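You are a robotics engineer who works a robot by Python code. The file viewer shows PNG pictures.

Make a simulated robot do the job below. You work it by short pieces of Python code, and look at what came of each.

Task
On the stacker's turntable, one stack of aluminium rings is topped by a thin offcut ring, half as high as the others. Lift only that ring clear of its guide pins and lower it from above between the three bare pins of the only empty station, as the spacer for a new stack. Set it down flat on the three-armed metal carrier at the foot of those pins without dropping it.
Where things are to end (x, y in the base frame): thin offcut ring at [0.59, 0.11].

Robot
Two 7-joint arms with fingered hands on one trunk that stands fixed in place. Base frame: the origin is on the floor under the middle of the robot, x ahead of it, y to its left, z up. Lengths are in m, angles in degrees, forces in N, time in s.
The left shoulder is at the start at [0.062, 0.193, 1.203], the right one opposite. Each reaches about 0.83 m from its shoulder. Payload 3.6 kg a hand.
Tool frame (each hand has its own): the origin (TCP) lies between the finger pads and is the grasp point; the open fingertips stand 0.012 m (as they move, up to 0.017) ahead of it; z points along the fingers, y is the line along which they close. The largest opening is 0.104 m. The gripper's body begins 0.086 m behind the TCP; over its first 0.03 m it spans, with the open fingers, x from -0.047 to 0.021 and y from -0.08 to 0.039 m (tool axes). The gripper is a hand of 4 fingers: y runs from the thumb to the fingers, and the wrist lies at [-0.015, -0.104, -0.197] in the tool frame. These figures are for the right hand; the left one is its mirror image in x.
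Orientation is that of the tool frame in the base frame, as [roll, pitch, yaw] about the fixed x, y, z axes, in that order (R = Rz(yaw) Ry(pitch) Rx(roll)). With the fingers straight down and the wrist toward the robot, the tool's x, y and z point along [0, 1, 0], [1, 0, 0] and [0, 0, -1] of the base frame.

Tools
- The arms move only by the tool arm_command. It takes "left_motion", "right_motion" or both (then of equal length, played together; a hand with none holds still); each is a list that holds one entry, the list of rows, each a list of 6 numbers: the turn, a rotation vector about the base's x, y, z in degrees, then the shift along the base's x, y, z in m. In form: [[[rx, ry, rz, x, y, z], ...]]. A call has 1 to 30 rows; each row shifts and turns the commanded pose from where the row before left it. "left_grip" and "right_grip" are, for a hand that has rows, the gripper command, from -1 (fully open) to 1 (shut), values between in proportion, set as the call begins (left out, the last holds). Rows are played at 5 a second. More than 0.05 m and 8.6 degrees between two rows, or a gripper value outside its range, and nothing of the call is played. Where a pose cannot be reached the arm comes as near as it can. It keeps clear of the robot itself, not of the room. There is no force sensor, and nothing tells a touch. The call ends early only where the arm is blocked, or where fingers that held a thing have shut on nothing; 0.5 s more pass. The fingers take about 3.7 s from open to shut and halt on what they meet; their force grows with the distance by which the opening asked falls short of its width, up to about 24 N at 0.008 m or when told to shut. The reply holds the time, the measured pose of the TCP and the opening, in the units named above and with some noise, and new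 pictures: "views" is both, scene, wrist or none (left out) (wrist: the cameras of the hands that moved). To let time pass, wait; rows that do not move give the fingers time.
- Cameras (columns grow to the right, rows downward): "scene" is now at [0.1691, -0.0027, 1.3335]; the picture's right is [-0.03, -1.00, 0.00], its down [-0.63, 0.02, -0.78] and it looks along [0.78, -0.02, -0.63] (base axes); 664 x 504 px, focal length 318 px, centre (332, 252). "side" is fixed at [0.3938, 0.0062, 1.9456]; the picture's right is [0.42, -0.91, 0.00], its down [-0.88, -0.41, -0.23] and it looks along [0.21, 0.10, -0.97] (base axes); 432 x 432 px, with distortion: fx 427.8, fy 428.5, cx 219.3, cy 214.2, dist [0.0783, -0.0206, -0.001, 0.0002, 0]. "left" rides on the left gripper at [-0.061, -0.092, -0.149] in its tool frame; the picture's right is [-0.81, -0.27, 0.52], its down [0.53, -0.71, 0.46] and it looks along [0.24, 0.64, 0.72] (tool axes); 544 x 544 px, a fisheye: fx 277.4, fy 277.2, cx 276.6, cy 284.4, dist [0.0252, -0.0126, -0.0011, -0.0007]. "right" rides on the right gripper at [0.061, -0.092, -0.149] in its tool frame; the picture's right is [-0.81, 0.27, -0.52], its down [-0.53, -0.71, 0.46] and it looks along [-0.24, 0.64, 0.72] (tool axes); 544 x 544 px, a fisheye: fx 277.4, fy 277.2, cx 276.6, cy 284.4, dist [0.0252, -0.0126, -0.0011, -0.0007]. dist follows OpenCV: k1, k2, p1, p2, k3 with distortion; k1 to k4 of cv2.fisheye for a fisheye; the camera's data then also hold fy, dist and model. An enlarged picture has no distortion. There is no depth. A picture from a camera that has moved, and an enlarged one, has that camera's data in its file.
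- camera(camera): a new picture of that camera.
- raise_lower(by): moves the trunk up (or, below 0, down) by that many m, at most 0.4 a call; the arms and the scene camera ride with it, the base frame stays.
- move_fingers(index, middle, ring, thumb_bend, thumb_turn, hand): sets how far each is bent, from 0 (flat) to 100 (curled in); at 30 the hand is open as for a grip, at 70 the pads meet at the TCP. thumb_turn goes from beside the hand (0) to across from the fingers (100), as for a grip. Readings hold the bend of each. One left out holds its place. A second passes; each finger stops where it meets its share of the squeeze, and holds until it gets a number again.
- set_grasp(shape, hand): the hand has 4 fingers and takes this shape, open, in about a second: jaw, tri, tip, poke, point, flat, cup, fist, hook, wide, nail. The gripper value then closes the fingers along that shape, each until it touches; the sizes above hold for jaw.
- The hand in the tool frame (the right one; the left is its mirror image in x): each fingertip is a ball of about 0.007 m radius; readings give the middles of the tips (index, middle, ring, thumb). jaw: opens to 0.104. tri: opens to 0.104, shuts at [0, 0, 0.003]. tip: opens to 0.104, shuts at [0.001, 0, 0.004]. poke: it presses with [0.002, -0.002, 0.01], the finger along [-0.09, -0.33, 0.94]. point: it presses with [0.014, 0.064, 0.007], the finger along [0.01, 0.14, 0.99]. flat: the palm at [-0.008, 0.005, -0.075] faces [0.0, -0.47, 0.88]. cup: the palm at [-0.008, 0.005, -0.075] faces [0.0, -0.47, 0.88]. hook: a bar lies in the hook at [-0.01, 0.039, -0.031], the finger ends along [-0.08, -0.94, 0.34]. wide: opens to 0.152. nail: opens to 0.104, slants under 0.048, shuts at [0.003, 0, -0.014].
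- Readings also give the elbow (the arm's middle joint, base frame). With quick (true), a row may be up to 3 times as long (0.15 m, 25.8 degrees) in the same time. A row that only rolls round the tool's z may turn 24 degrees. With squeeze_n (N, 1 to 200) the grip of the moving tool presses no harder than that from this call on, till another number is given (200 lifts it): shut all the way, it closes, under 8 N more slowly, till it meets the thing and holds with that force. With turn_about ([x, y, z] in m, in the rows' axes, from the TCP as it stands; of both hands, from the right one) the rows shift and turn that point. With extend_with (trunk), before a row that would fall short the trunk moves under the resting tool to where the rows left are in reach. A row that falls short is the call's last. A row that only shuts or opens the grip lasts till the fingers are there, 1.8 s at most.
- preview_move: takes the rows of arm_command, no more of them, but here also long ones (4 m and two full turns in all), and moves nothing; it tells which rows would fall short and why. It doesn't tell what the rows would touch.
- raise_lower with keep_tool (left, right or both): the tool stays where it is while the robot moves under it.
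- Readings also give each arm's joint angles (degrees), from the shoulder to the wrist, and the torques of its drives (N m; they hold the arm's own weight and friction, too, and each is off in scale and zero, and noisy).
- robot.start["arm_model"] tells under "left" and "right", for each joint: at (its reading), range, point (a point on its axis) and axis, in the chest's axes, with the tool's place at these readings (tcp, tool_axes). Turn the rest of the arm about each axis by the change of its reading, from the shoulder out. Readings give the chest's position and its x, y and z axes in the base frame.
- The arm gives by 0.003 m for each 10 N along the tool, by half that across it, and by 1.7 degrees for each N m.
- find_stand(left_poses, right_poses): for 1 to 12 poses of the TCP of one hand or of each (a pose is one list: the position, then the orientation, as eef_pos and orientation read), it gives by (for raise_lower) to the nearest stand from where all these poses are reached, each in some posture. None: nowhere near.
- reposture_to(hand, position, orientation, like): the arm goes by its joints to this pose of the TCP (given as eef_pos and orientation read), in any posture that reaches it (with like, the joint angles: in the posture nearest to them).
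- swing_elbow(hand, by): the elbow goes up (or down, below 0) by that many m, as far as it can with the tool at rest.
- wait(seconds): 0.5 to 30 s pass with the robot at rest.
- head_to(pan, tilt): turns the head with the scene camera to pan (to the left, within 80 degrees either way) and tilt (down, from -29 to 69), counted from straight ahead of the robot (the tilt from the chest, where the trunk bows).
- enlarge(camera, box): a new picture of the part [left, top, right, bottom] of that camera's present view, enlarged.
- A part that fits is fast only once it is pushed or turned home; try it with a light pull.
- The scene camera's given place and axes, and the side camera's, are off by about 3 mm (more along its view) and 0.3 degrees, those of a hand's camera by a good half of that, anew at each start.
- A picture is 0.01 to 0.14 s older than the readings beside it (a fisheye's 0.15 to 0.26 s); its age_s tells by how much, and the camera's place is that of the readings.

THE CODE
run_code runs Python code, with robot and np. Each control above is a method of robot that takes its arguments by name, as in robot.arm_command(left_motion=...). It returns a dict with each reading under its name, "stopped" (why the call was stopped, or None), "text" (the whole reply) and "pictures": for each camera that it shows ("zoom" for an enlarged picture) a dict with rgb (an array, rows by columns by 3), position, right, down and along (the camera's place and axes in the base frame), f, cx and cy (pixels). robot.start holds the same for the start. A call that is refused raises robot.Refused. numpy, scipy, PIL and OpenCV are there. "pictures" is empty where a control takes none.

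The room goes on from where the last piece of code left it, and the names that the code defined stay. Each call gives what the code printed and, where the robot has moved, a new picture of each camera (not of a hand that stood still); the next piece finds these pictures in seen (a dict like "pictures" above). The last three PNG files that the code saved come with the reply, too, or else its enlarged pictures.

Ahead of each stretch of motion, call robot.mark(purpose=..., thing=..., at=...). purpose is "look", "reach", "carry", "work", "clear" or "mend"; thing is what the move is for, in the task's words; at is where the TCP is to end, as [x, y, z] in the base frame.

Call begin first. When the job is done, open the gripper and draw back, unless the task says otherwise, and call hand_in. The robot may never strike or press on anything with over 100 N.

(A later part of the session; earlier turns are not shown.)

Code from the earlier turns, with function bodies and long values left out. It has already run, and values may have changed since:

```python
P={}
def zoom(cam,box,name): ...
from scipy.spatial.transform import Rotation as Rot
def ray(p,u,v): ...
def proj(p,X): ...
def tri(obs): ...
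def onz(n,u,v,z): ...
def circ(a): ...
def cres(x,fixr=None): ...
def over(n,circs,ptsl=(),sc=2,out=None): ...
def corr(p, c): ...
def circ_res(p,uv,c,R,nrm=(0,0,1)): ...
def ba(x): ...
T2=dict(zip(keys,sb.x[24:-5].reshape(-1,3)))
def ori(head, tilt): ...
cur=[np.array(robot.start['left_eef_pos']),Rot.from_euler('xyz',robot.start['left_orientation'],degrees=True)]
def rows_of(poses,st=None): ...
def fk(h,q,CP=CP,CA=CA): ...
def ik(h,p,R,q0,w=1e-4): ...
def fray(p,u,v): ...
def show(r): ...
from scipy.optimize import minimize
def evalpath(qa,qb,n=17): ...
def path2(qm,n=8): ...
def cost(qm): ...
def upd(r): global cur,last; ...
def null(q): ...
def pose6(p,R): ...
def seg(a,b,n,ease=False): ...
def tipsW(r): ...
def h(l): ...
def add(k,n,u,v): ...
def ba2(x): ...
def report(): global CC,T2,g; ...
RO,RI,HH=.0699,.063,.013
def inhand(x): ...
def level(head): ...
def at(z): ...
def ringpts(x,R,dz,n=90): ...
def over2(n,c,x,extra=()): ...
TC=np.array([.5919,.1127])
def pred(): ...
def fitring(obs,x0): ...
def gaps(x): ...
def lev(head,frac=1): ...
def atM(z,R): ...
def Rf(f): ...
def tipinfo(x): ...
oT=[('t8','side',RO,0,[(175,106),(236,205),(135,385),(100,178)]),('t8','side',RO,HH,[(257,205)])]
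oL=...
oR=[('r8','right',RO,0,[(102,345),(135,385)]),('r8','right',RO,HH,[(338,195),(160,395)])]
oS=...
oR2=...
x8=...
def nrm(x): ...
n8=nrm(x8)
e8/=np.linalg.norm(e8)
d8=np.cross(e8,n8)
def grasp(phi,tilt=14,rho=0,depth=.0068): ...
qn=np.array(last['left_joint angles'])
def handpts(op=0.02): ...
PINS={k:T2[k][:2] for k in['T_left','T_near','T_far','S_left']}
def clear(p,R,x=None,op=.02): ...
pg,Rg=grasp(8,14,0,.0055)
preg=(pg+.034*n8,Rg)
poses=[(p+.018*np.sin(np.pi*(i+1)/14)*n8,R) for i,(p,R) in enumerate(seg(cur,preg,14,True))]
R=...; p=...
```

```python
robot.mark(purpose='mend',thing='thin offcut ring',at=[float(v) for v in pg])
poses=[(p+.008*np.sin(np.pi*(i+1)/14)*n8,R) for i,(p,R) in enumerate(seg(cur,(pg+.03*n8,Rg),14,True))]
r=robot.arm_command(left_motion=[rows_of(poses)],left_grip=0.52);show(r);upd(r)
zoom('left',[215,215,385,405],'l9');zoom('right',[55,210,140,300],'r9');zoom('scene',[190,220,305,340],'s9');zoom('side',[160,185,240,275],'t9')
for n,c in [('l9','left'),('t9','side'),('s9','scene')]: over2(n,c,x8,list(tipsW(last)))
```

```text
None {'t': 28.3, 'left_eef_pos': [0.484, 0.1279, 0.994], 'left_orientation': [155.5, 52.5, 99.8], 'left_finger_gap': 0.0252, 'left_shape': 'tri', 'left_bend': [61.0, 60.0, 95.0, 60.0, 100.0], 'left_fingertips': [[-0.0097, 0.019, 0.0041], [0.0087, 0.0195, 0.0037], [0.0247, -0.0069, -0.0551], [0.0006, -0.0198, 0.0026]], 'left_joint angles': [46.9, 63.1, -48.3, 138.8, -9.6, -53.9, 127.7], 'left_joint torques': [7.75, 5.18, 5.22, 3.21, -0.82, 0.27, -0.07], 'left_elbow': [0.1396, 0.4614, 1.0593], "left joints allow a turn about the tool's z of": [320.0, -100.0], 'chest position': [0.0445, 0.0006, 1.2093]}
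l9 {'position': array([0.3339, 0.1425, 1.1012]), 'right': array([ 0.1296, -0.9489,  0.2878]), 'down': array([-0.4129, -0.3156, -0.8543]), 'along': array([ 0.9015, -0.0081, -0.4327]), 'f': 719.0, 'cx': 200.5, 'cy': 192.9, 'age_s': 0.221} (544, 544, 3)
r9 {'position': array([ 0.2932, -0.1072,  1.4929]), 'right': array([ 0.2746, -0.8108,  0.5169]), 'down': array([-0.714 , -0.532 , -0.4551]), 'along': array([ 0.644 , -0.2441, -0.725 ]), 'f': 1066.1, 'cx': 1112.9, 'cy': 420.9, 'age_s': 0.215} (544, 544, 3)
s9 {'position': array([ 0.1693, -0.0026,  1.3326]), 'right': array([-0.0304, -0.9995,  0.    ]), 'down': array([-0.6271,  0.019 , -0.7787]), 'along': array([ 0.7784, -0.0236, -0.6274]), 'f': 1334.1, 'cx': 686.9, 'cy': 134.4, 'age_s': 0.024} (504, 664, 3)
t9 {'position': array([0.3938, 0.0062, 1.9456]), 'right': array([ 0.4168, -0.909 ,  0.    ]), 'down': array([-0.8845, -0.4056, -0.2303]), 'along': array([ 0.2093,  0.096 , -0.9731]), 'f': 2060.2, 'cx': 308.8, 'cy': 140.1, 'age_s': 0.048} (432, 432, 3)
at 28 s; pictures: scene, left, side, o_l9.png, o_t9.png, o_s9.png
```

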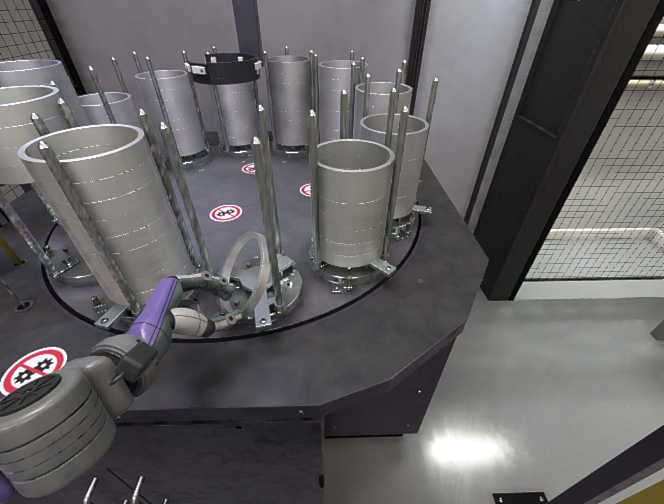

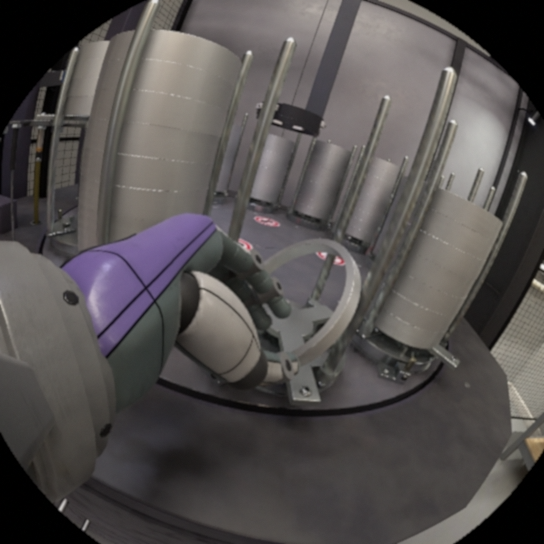

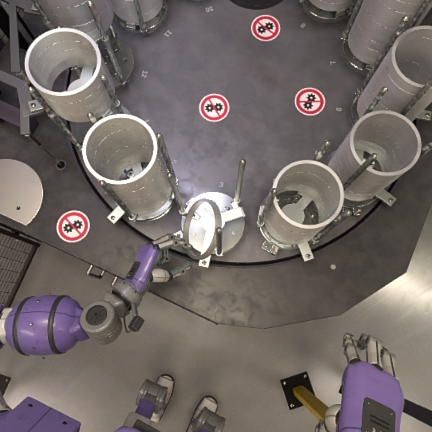

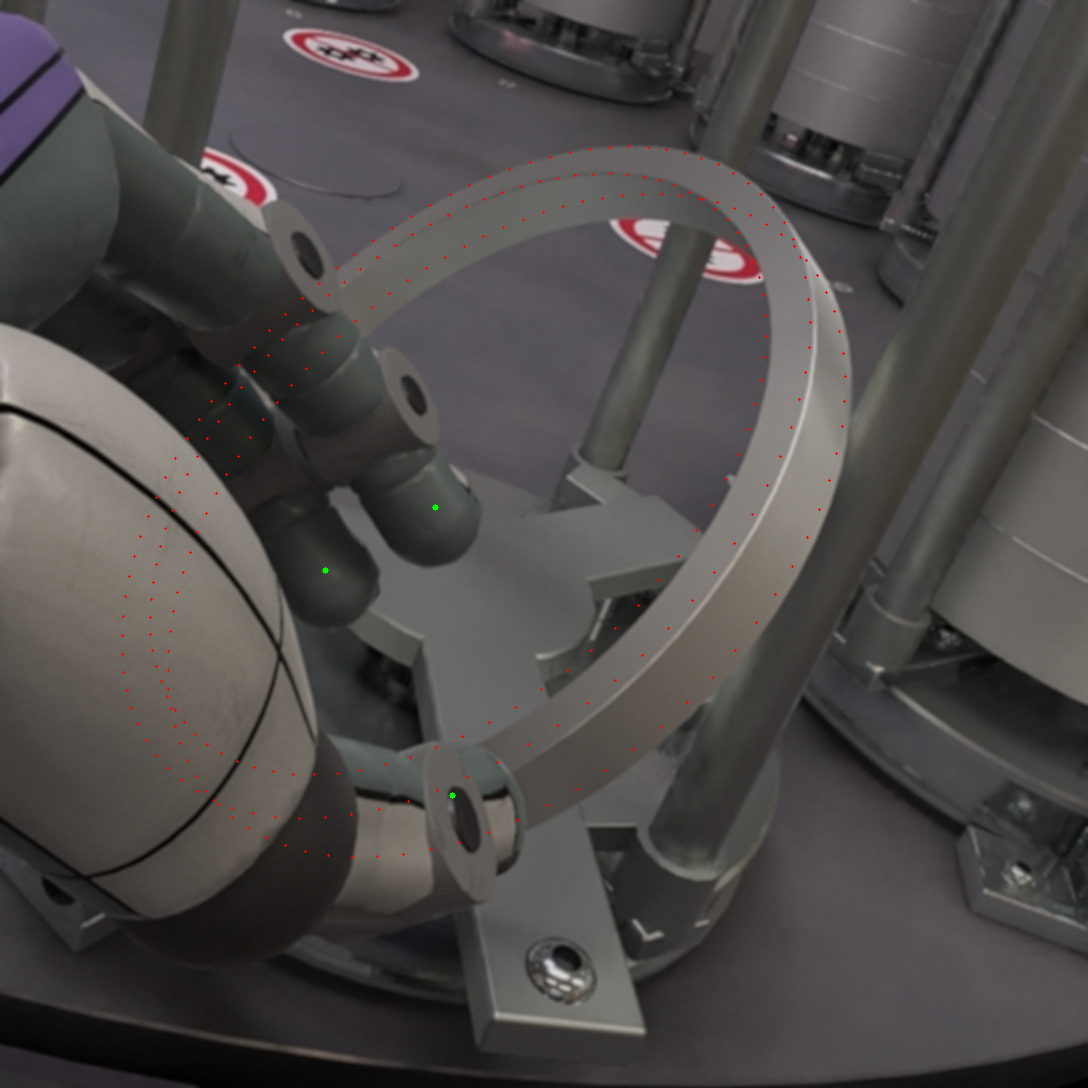

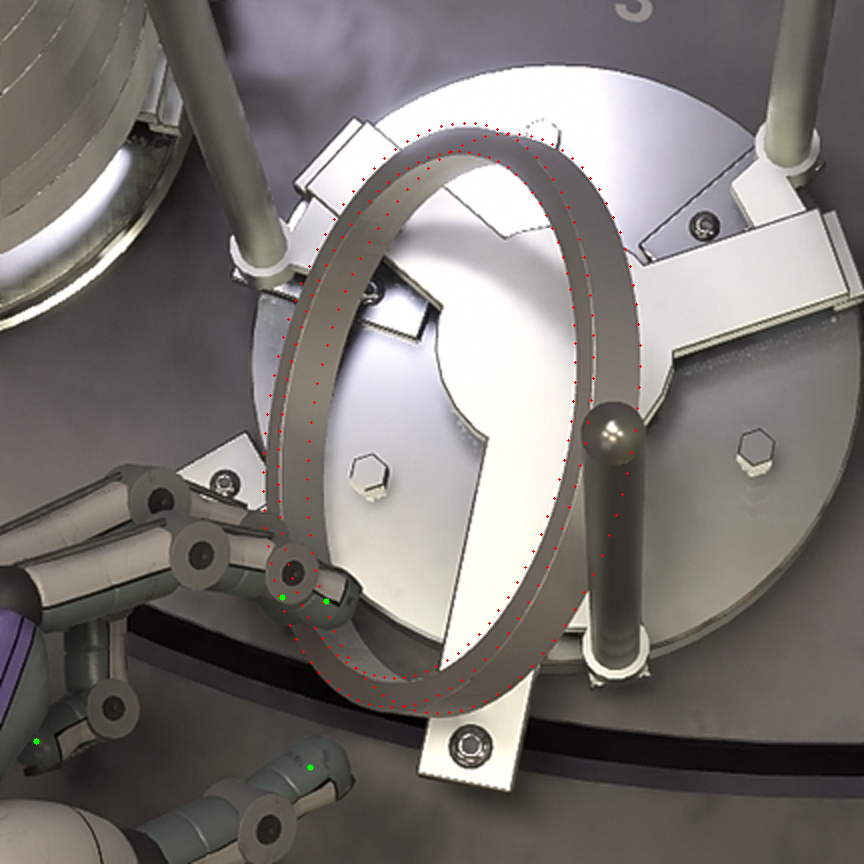

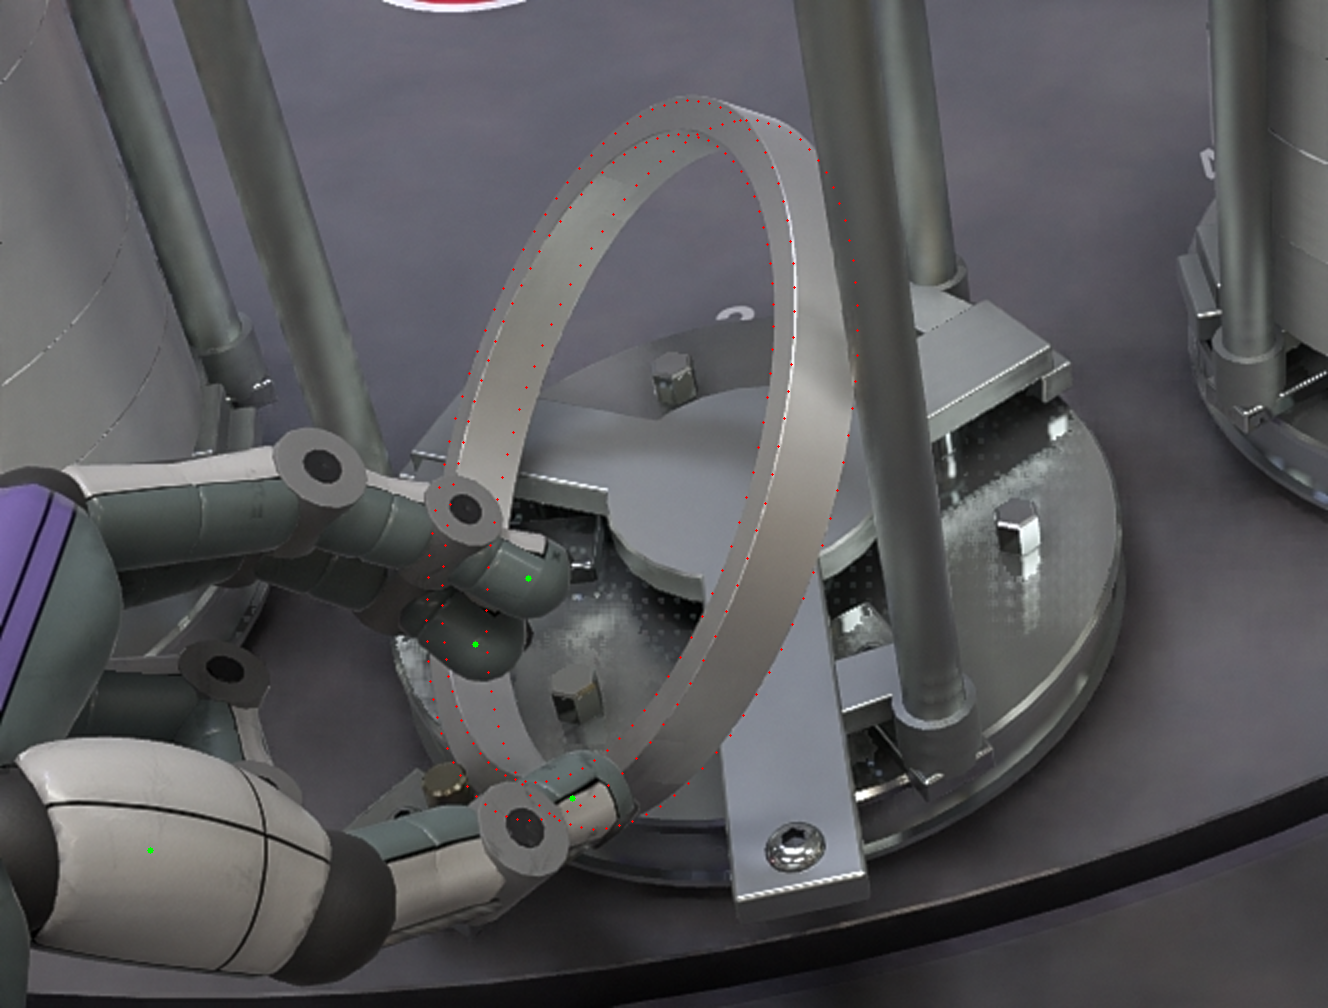

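```python
o9=[('t9','side',RO,0,h([(465,128),(594,350),(400,712),(266,490)])),('t9','side',RI,0,h([(462,155),(577,360),(402,682),(283,490)])),('t9','side',RO,HH,h([(639,350)])),
('s9','scene',RO,0,h([(692,96),(795,290),(450,465),(540,212),(720,640)])),('s9','scene',RO,HH,h([(855,380),(760,690)])),('s9','scene',RI,0,h([(688,130),(774,290)])),
('l9','left',RO,0,h([(640,146),(817,330),(340,268),(700,611),(560,742)])),('l9','left',RI,0,h([(615,173),(771,330),(600,660)])),('l9','left',RO,HH,h([(852,390),(650,752)]))]
x9=fitring(o9,x8);x8=x9
n8=nrm(x8);e8=np.cross([0,0,1],n8);e8/=np.linalg.norm(e8);d8=np.cross(e8,n8)
pg,Rg=grasp(8,14,0,.0052);print(pg,Rg.as_euler('xyz',degrees=True))
r=robot.arm_command(left_motion=[rows_of(seg(cur,(pg,Rg),5,True))]);show(r);upd(r);tipinfo(x8)
zoom('left',[225,290,335,400],'l10');zoom('scene',[215,280,275,335],'s10');zoom('side',[175,230,225,280],'t10')
for n,c in [('l10','left'),('t10','side'),('s10','scene')]: over2(n,c,x8,list(tipsW(last)))
```

```text
centre [0.5544 0.1295 0.9867] normal lean deg [-29.0059  51.8912] rms 1.337930939690985
[0.4932 0.1042 0.9761] [155.0492  53.5053  99.9702]
None {'t': 29.8, 'left_eef_pos': [0.4939, 0.1043, 0.9753], 'left_orientation': [155.2, 53.7, 100.0], 'left_finger_gap': 0.0252, 'left_shape': 'tri', 'left_bend': [61.0, 60.0, 95.0, 60.0, 100.0], 'left_fingertips': [[-0.0097, 0.019, 0.0041], [0.0087, 0.0195, 0.0037], [0.0247, -0.0069, -0.0551], [0.0006, -0.0198, 0.0026]], 'left_joint angles': [46.4, 55.8, -50.1, 135.1, -13.7, -54.7, 126.2], 'left_joint torques': [9.01, 4.63, 4.88, 4.12, -0.63, 0.32, -0.1], 'left_elbow': [0.1522, 0.441, 1.0283], "left joints allow a turn about the tool's z of": [320.0, -100.0], 'chest position': [0.0445, 0.0007, 1.2093]}
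depth 0.0052 rad 0.0477
depth 0.0047 rad 0.0474
depth -0.046 rad 0.0899
depth 0.0131 rad 0.0848
mid [0.5565 0.1246 0.9829]
l10 {'position': array([0.342 , 0.1188, 1.0817]), 'right': array([ 0.1302, -0.943 ,  0.306 ]), 'down': array([-0.4055, -0.3323, -0.8516]), 'along': array([ 0.9048, -0.0132, -0.4256]), 'f': 1272.5, 'cx': 254.7, 'cy': -26.1, 'age_s': 0.204} (544, 544, 3)
s10 {'position': array([ 0.1693, -0.0026,  1.3326]), 'right': array([-0.0304, -0.9995,  0.0001]), 'down': array([-0.6271,  0.019 , -0.7787]), 'along': array([ 0.7783, -0.0237, -0.6274]), 'f': 2910.8, 'cx': 1129.2, 'cy': -256.6, 'age_s': 0.04} (504, 664, 3)
t10 {'position': array([0.3938, 0.0062, 1.9456]), 'right': array([ 0.4168, -0.909 ,  0.    ]), 'down': array([-0.8845, -0.4056, -0.2303]), 'along': array([ 0.2093,  0.096 , -0.9731]), 'f': 3694.6, 'cx': 382.4, 'cy': -135.4, 'age_s': 0.031} (432, 432, 3)
at 30 s; pictures: scene, left, side, o_l10.png, o_t10.png, o_s10.png
```

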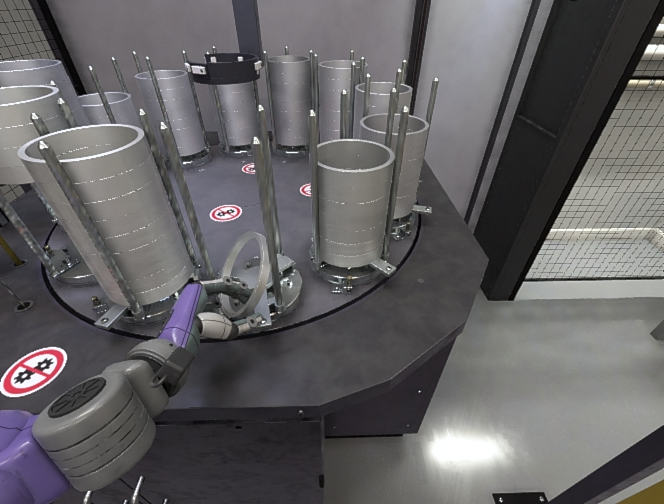

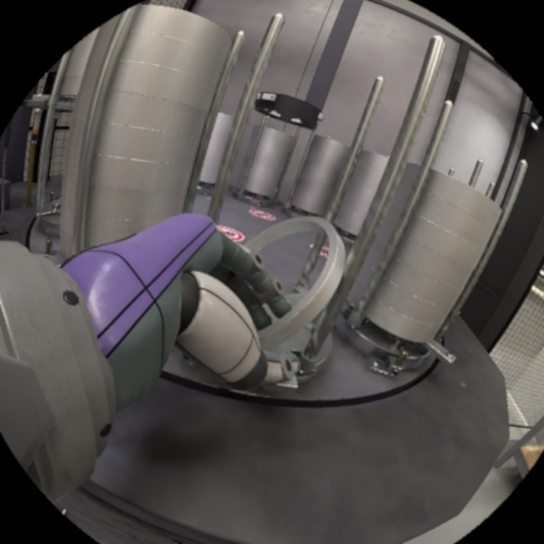

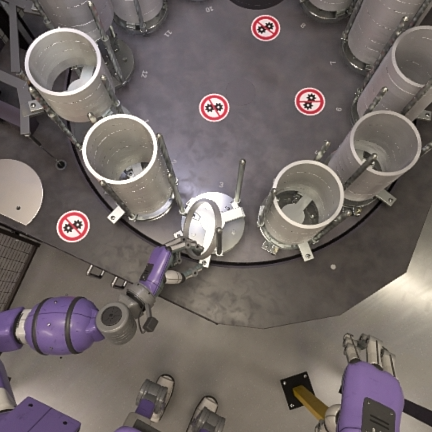

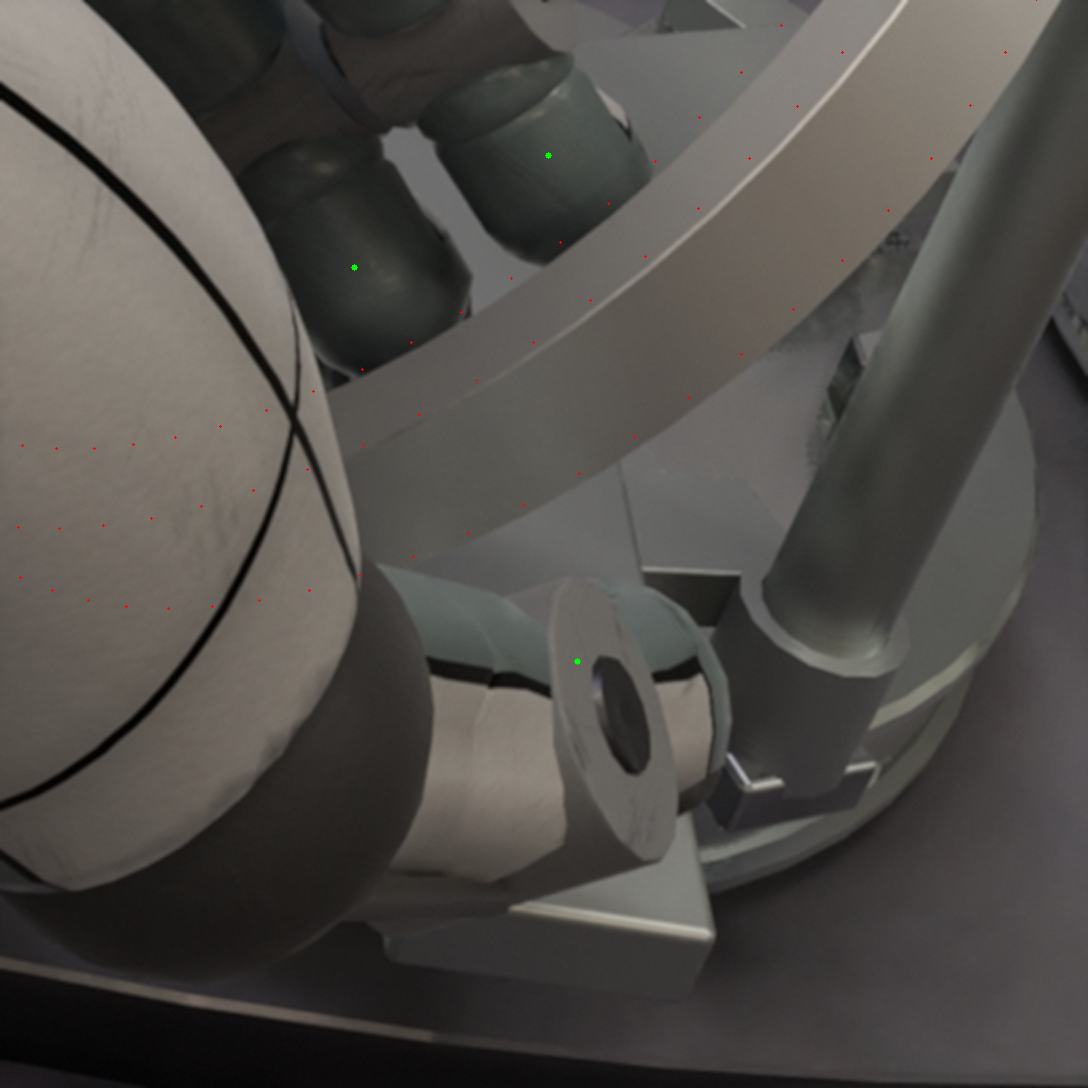

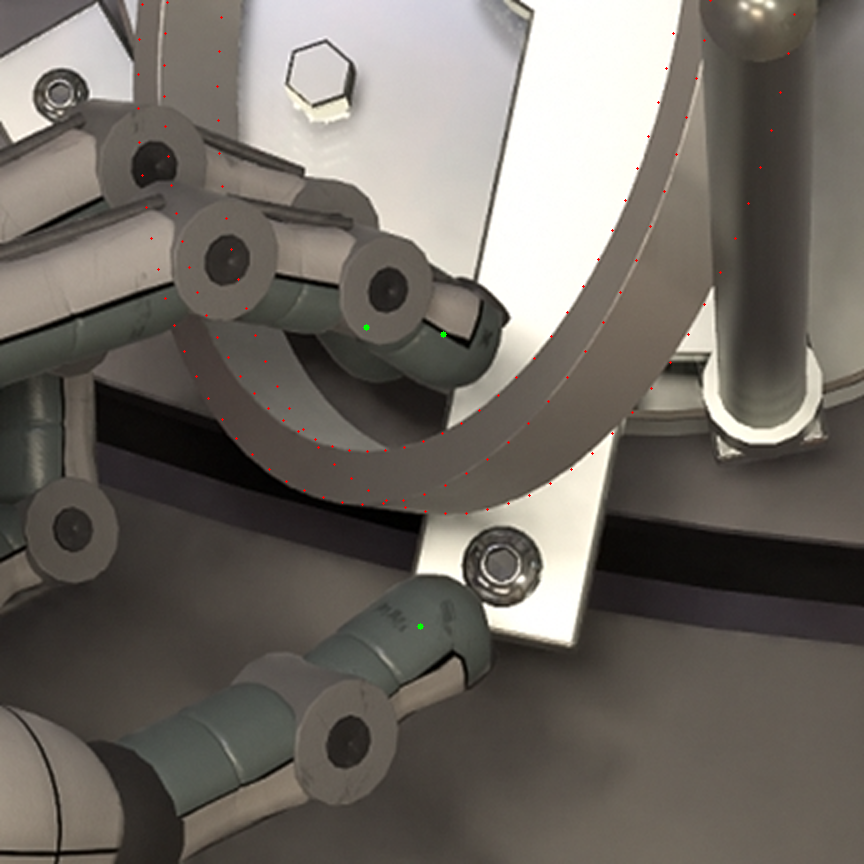

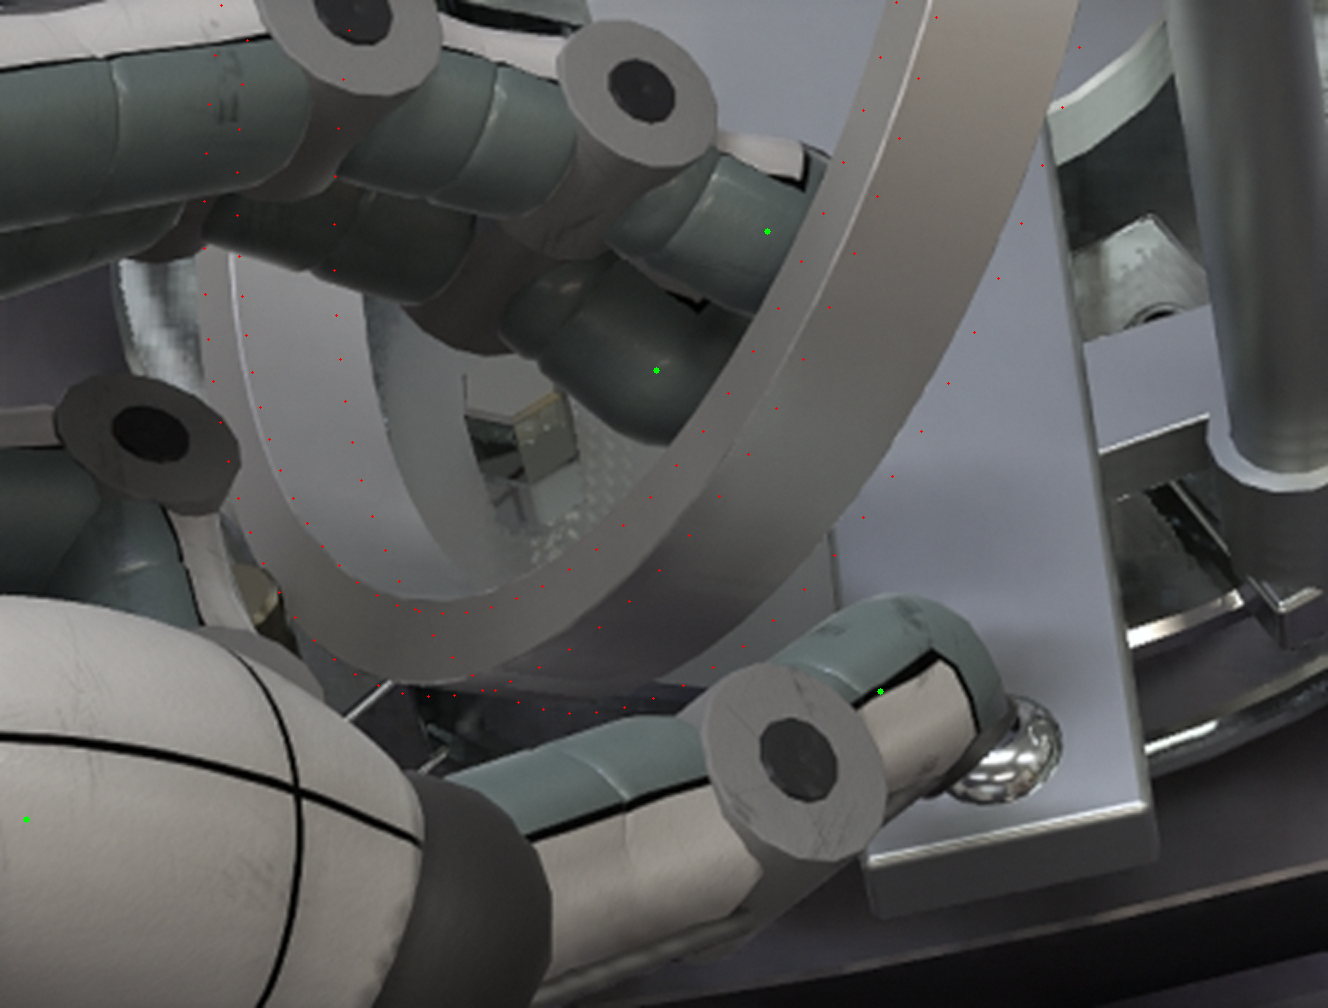

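```python
hist={'lc':([0.4793,0.2857,1.3553],[180.0,0.1,90.0]),'l1':([0.6193,-0.0635,1.2652],[169.8,-0.4,98.2]),'l2':([0.6195,-0.0649,1.1429],[170.2,0.1,98.3]),'l3':([0.6194,-0.0652,1.143],[170.3,0.1,98.2]),'l4':([0.6199,-0.0637,1.1728],[170.6,0.2,97.6]),
'l5':([0.529,0.131,1.2532],[164.8,2.0,71.1]),'l6':([0.5277,0.1312,1.1862],[164.7,1.5,71.3]),'l7':([0.5279,0.1347,1.1032],[165.1,-5.9,69.2]),'l8':([0.5293,0.1362,0.9863],[165.0,-6.0,68.9]),'l9':([0.484,0.1279,0.994],[155.5,52.5,99.8]),'l10':([0.4939,0.1043,0.9753],[155.2,53.7,100.0])}
tc=[];Rs=[]
for n,(p,eu) in hist.items():
    R=Rot.from_euler('xyz',eu,degrees=True);A=Rot.from_matrix(np.stack([P[n]['right'],P[n]['down'],P[n]['along']],1))
    tc.append(A.inv().apply(np.array(p)-P[n]['position']));Rs.append(A.inv()*R);print(n,tc[-1],Rs[-1].as_rotvec(degrees=True))
tcm=np.mean(tc,0);Rcm=Rot.concatenate(Rs).mean()
def toolcam(n):
    A=Rot.from_matrix(np.stack([P[n]['right'],P[n]['down'],P[n]['along']],1));return P[n]['position']+A.apply(tcm),A*Rcm
for n,(p,eu) in hist.items(): print(n,toolcam(n)[0]-p)
for nm,o in {'index':[('t10c',226,169),('l10c',281,89),('s10c',392,118)],'middle':[('l10c',191,146),('s10c',336,186)],'thumb':[('t10c',219,315),('s10c',457,341),('l10c',308,348)]}.items():
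    X,e=tri(o);d=X-x8[:3];print(nm,X,e,'depth',-d@n8,'rad',np.linalg.norm(d-(d@n8)*n8),cur[1].inv().apply(X-cur[0]))
```

```text
lc [0.0018 0.037  0.1824] [ 33.505   48.3757 142.3299]
l1 [0.003  0.0349 0.182 ] [ 33.3306  48.1047 142.4468]
l2 [0.0038 0.0364 0.1819] [ 33.1842  48.213  142.4305]
l3 [0.0038 0.0362 0.1819] [ 33.2783  48.2469 142.5027]
l4 [0.0002 0.0347 0.1832] [ 33.5056  48.3122 142.4393]
l5 [0.0034 0.0368 0.181 ] [ 33.3881  48.1395 142.5772]
l6 [0.002  0.0372 0.1835] [ 33.3432  48.2795 142.57  ]
l7 [0.0028 0.0361 0.1818] [ 33.2687  48.223  142.4347]
l8 [0.0019 0.0346 0.1825] [ 33.5771  48.1555 142.4148]
l9 [0.0025 0.0342 0.1818] [ 33.4624  48.3071 142.584 ]
l10 [0.0009 0.0338 0.1829] [ 33.2693  48.107  142.418 ]
lc [ 0.0007 -0.0012  0.0005]
l1 [-0.0003  0.0009 -0.0002]
l2 [0.0009 0.001  0.001 ]
l3 [0.0008 0.0011 0.0009]
l4 [-0.0015 -0.0017 -0.0012]
l5 [ 0.0019 -0.      0.0006]
l6 [-0.0006 -0.0012  0.0015]
l7 [ 0.0007 -0.0001  0.0003]
l8 [-0.0007  0.0004 -0.0008]
l9 [-0.0002 -0.0004 -0.0014]
l10 [-0.0011 -0.002  -0.0008]
index [0.5131 0.104  0.9844] [0.0002 0.0005 0.0003] depth 0.006897837025145985 rad 0.04808267664552174 [-0.0095  0.0181  0.0057]
middle [0.51   0.1144 0.9714] [0.0008 0.0008] depth 0.005781209599901176 rad 0.04900870023950773 [0.0074 0.0174 0.0043]
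thumb [0.4792 0.0905 0.9676] [0.0004 0.0009 0.0011] depth 0.01577032819338151 rad 0.0853729095189629 [-0.0003 -0.021   0.0051]
at 30 s; pictures: none, as the robot has not moved
```

```python
r=robot.arm_command(left_motion=[[[0,0,0,*[float(v) for v in .0018*n8]]]+[[0]*6]*6],left_grip=1.0);show(r);upd(r);tipinfo(x8)
zoom('left',[215,200,375,400],'l11');zoom('scene',[195,220,305,340],'s11');zoom('side',[160,185,240,275],'t11')
for n,c in [('l11','left'),('t11','side'),('s11','scene')]: over2(n,c,x8,list(tipsW(last)))
```

```text
None {'t': 31.6, 'left_eef_pos': [0.4937, 0.1054, 0.9753], 'left_orientation': [155.2, 53.7, 100.0], 'left_finger_gap': 0.0012, 'left_shape': 'tri', 'left_bend': [69.0, 70.0, 99.0, 67.0, 100.0], 'left_fingertips': [[-0.0101, 0.0069, 0.0039], [0.0076, 0.0053, 0.0038], [0.025, -0.0067, -0.061], [-0.0014, -0.0101, 0.0025]], 'left_joint angles': [46.4, 56.0, -50.0, 135.2, -13.4, -54.7, 126.2], 'left_joint torques': [8.76, 5.13, 5.32, 4.75, -0.76, 0.48, -0.04], 'left_elbow': [0.1461, 0.4384, 1.0269], "left joints allow a turn about the tool's z of": [320.0, -100.0], 'chest position': [0.0451, 0.0002, 1.2097]}
depth 0.007 rad 0.0591
depth 0.0074 rad 0.0607
depth -0.0526 rad 0.0912
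depth 0.0098 rad 0.0753
mid [0.5565 0.1246 0.9829]
l11 {'position': array([0.3412, 0.1211, 1.084 ]), 'right': array([ 0.1314, -0.9426,  0.3069]), 'down': array([-0.4058, -0.3336, -0.8509]), 'along': array([ 0.9045, -0.0128, -0.4264]), 'f': 690.7, 'cx': 219.0, 'cy': 225.5, 'age_s': 0.203} (544, 544, 3)
s11 {'position': array([ 0.1694, -0.0025,  1.3326]), 'right': array([-0.0304, -0.9995,  0.0001]), 'down': array([-0.6272,  0.019 , -0.7787]), 'along': array([ 0.7783, -0.0237, -0.6275]), 'f': 1334.1, 'cx': 676.4, 'cy': 134.4, 'age_s': 0.039} (504, 664, 3)
t11 {'position': array([0.3938, 0.0062, 1.9456]), 'right': array([ 0.4168, -0.909 ,  0.    ]), 'down': array([-0.8845, -0.4056, -0.2303]), 'along': array([ 0.2093,  0.096 , -0.9731]), 'f': 2060.2, 'cx': 308.8, 'cy': 140.1, 'age_s': 0.03} (432, 432, 3)
at 32 s; pictures: scene, left, side, o_l11.png, o_t11.png, o_s11.png
```

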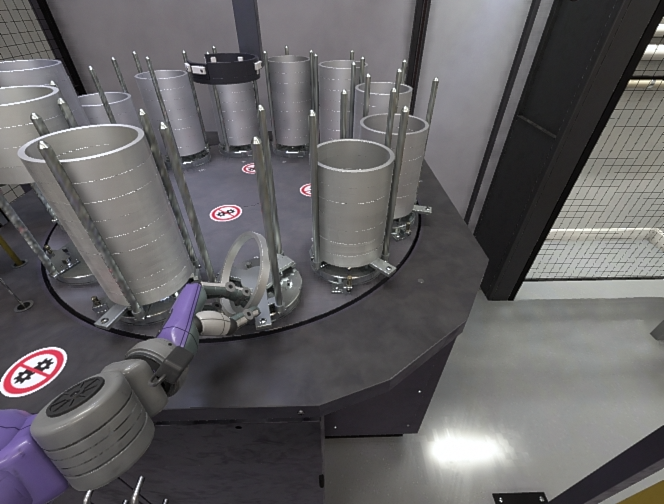

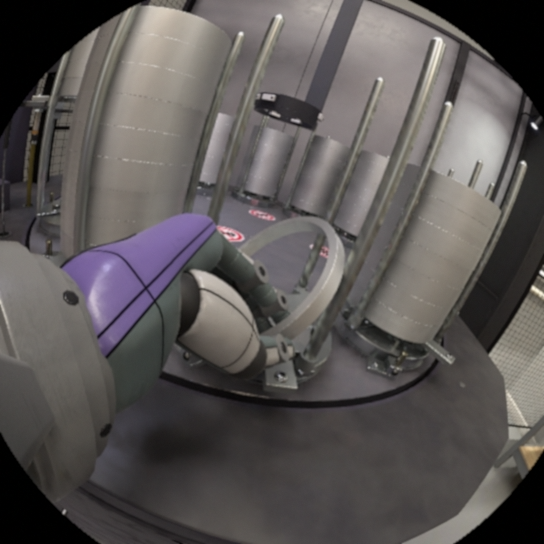

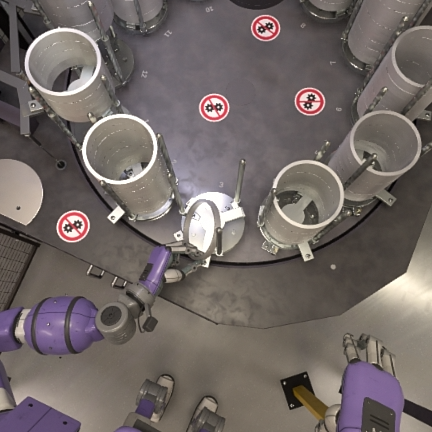

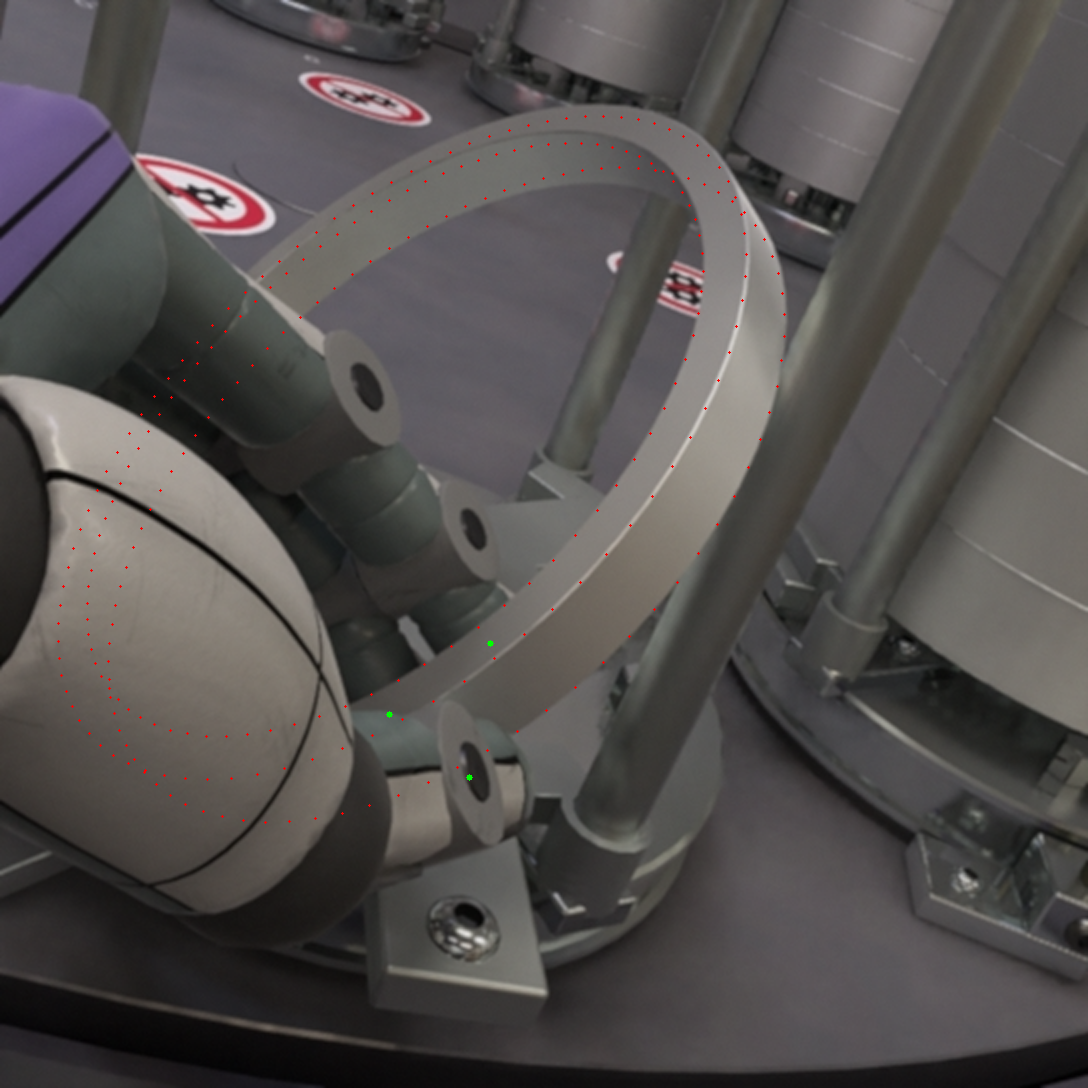

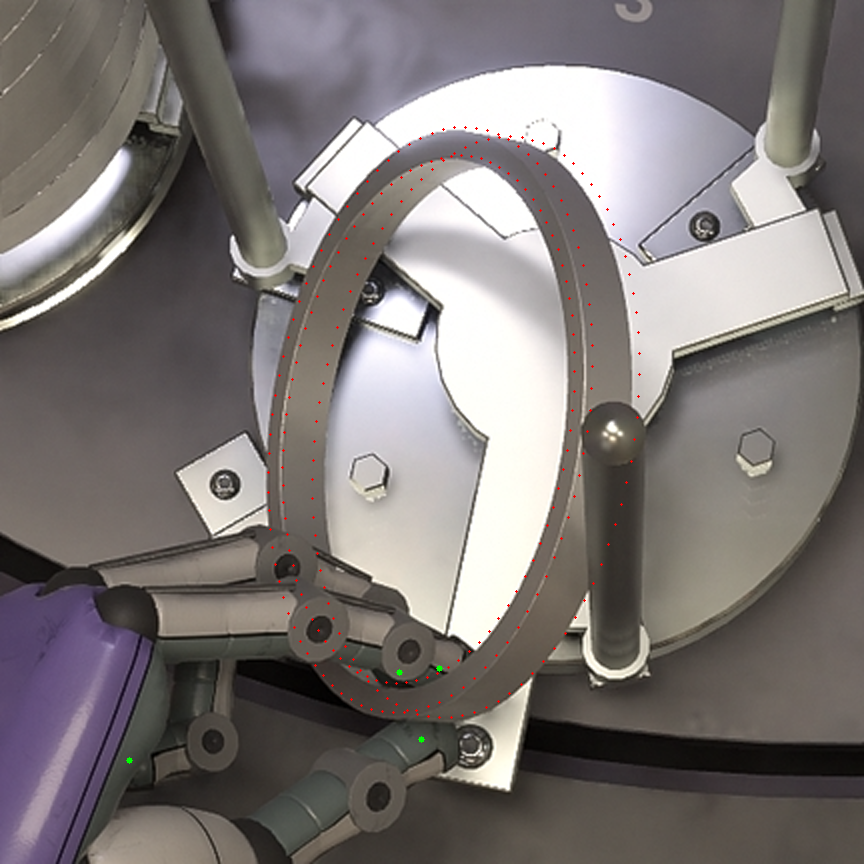

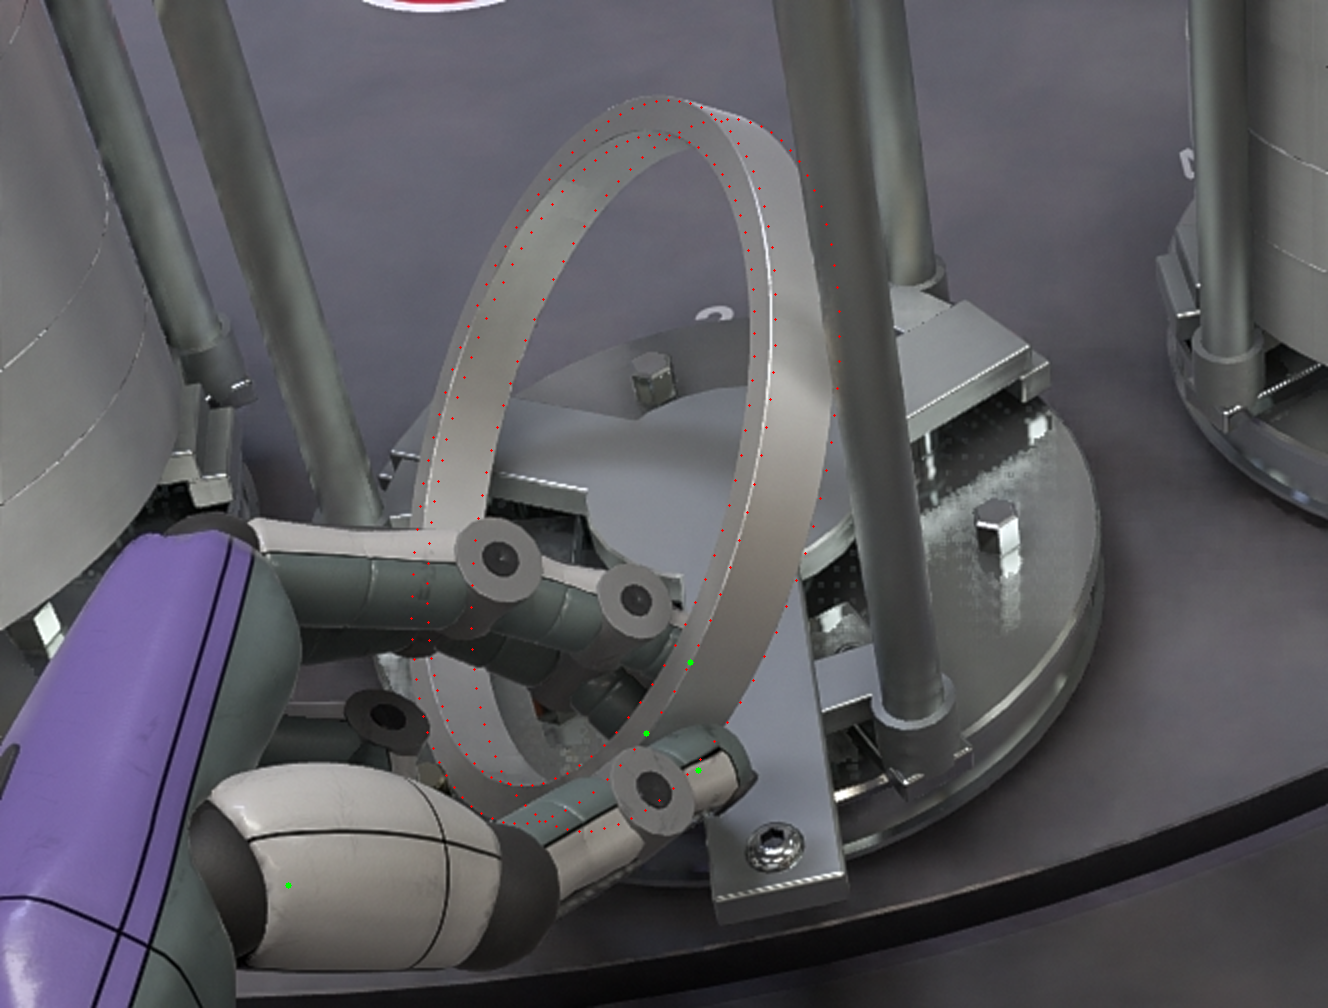

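```python
HH=.0133
o11=[('t11','side',RO,0,h([(458,131),(584,370),(405,716),(270,490)])),('t11','side',RI,0,h([(455,158),(567,370),(286,490)])),('t11','side',RO,HH,h([(631,360)])),
('s11','scene',RO,0,h([(660,96),(771,290),(418,490),(520,195),(718,600)])),('s11','scene',RO,HH,h([(833,390),(750,685)])),('s11','scene',RI,0,h([(655,130),(750,290),(525,785)])),
('l11','left',RO,0,h([(600,104),(749,255),(250,275),(600,563),(480,672)])),('l11','left',RI,0,h([(575,130),(703,255),(520,592)])),('l11','left',RO,HH,h([(787,320),(580,683)]))]
x11=fitring(o11,x8);gaps(x11);tipinfo(x11)
cT,nT=inhand(x11);cM=cT-HH/2*nT;print(cT,nT)
RL=level(-20);print(RL.as_euler('xyz',degrees=True));R1=cur[1];dv=(RL*R1.inv()).as_rotvec();print(np.degrees(np.linalg.norm(dv)))
def ringx(m,R):
    n=R.apply(nT);return np.r_[m+HH/2*n,n[:2]/n[2]]
def ringclear(x):
    Q=np.concatenate([ringpts(x,Rr,dz,240) for Rr in(RO,RI) for dz in(0,HH)])
    gp_=[np.linalg.norm(Q[:,:2]-T2[k][:2],axis=1).min()-.0058 for k in['T_left','T_near','T_far']]
    d=Q[:,:2]-TC;dh=np.linalg.norm(d,axis=1)-.031
    for a,L in((73.4,.076),(-46.6,.076),(193.4,.112)):
        ua=np.array([np.cos(np.radians(a)),np.sin(np.radians(a))]);s_=d@ua;t_=np.abs(d@[-ua[1],ua[0]])
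        dh=np.minimum(dh,np.hypot(np.clip(np.maximum(s_-L,-s_),0,None),np.clip(t_-.012,0,None)))
    return np.r_[gp_,np.hypot(np.clip(dh,0,None),np.clip(Q[:,2]-.944,0,None)).min(),Q[:,2].min()]
m0=x11[:3]-HH/2*nrm(x11);print(m0,ringclear(x11))
for f in np.linspace(0,1,11):
    R=Rf(f);n=R.apply(nT);tl=np.arccos(min(1,n[2]));z=.948+RO*np.sin(tl)+HH/2*np.cos(tl)
    o=minimize(lambda c:-ringclear(ringx(np.r_[c/1000+TC,z],R))[:3].min()*1000,[0,0],method='Nelder-Mead',options=dict(initial_simplex=[[0,0],[3,0],[0,3]],xatol=.1,fatol=.01))
    print(round(f,1),'tilt',round(np.degrees(tl)),'low',round(np.degrees(np.arctan2(n[1],n[0]))),round(z,4),o.x,ringclear(ringx(np.r_[o.x/1000+TC,z],R)),'at TC',ringclear(ringx(np.r_[TC,z],R))[:3])
```

```text
centre [0.5532 0.1299 0.9883] normal lean deg [-30.9211  52.5927] rms 0.8106108957362054
T_left gap 0.0074 z 0.9455 edge 0
T_near gap 0.0004 z 1.0245 edge 2
T_far gap 0.0525 z 1.0211 edge 2
depth 0.0077 rad 0.0583
depth 0.0078 rad 0.0602
depth -0.0529 rad 0.0896
depth 0.01 rad 0.0747
mid [0.5555 0.1249 0.9845]
[-0.0023  0.0649  0.0093] [ 0.0103  0.2223 -0.9749]
[167.1544  -0.5889  70.0146]
65.11525198229492
[0.5555 0.1249 0.9845] [0.0074 0.0004 0.0525 0.0001 0.9233]
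0.0 tilt 55 low 115 1.0092 [10.5266 10.8064] [0.017  0.017  0.017  0.0041 0.948 ] at TC [0.0241 0.0019 0.0165]
0.1 tilt 50 low 113 1.0057 [7.0298 8.831 ] [0.0132 0.0132 0.0132 0.0047 0.948 ] at TC [0.0199 0.002  0.0123]
0.2 tilt 44 low 111 1.0017 [4.3393 7.0927] [0.01   0.01   0.0101 0.0052 0.948 ] at TC [0.016  0.002  0.0089]
0.3 tilt 39 low 109 0.9971 [2.4236 5.4829] [0.0074 0.0074 0.0074 0.0055 0.948 ] at TC [0.0123 0.002  0.0062]
0.4 tilt 33 low 107 0.9921 [1.0903 4.0288] [0.0053 0.0053 0.0053 0.0056 0.948 ] at TC [0.0091 0.0019 0.0041]
0.5 tilt 28 low 105 0.9866 [0.3021 2.74  ] [0.0037 0.0037 0.0037 0.0054 0.948 ] at TC [0.0064 0.0018 0.0026]
0.6 tilt 22 low 103 0.9808 [-0.1422  1.6521] [0.0025 0.0025 0.0025 0.0052 0.948 ] at TC [0.0042 0.0016 0.0017]
0.7 tilt 17 low 102 0.9746 [-0.3387  0.7561] [0.0018 0.0017 0.0018 0.0049 0.948 ] at TC [0.0026 0.0016 0.0012]
0.8 tilt 11 low 100 0.9681 [-0.342   0.1516] [0.0014 0.0013 0.0013 0.0045 0.948 ] at TC [0.0015 0.0015 0.001 ]
0.9 tilt 6 low 98 0.9614 [-0.3254 -0.0888] [0.0013 0.0013 0.0013 0.0042 0.948 ] at TC [0.0012 0.0016 0.001 ]
1.0 tilt 0 low 99 0.9546 [-0.3926 -0.0408] [0.0015 0.0015 0.0016 0.004  0.948 ] at TC [0.0015 0.0019 0.0012]
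at 32 s; pictures: none, as the robot has not moved
```

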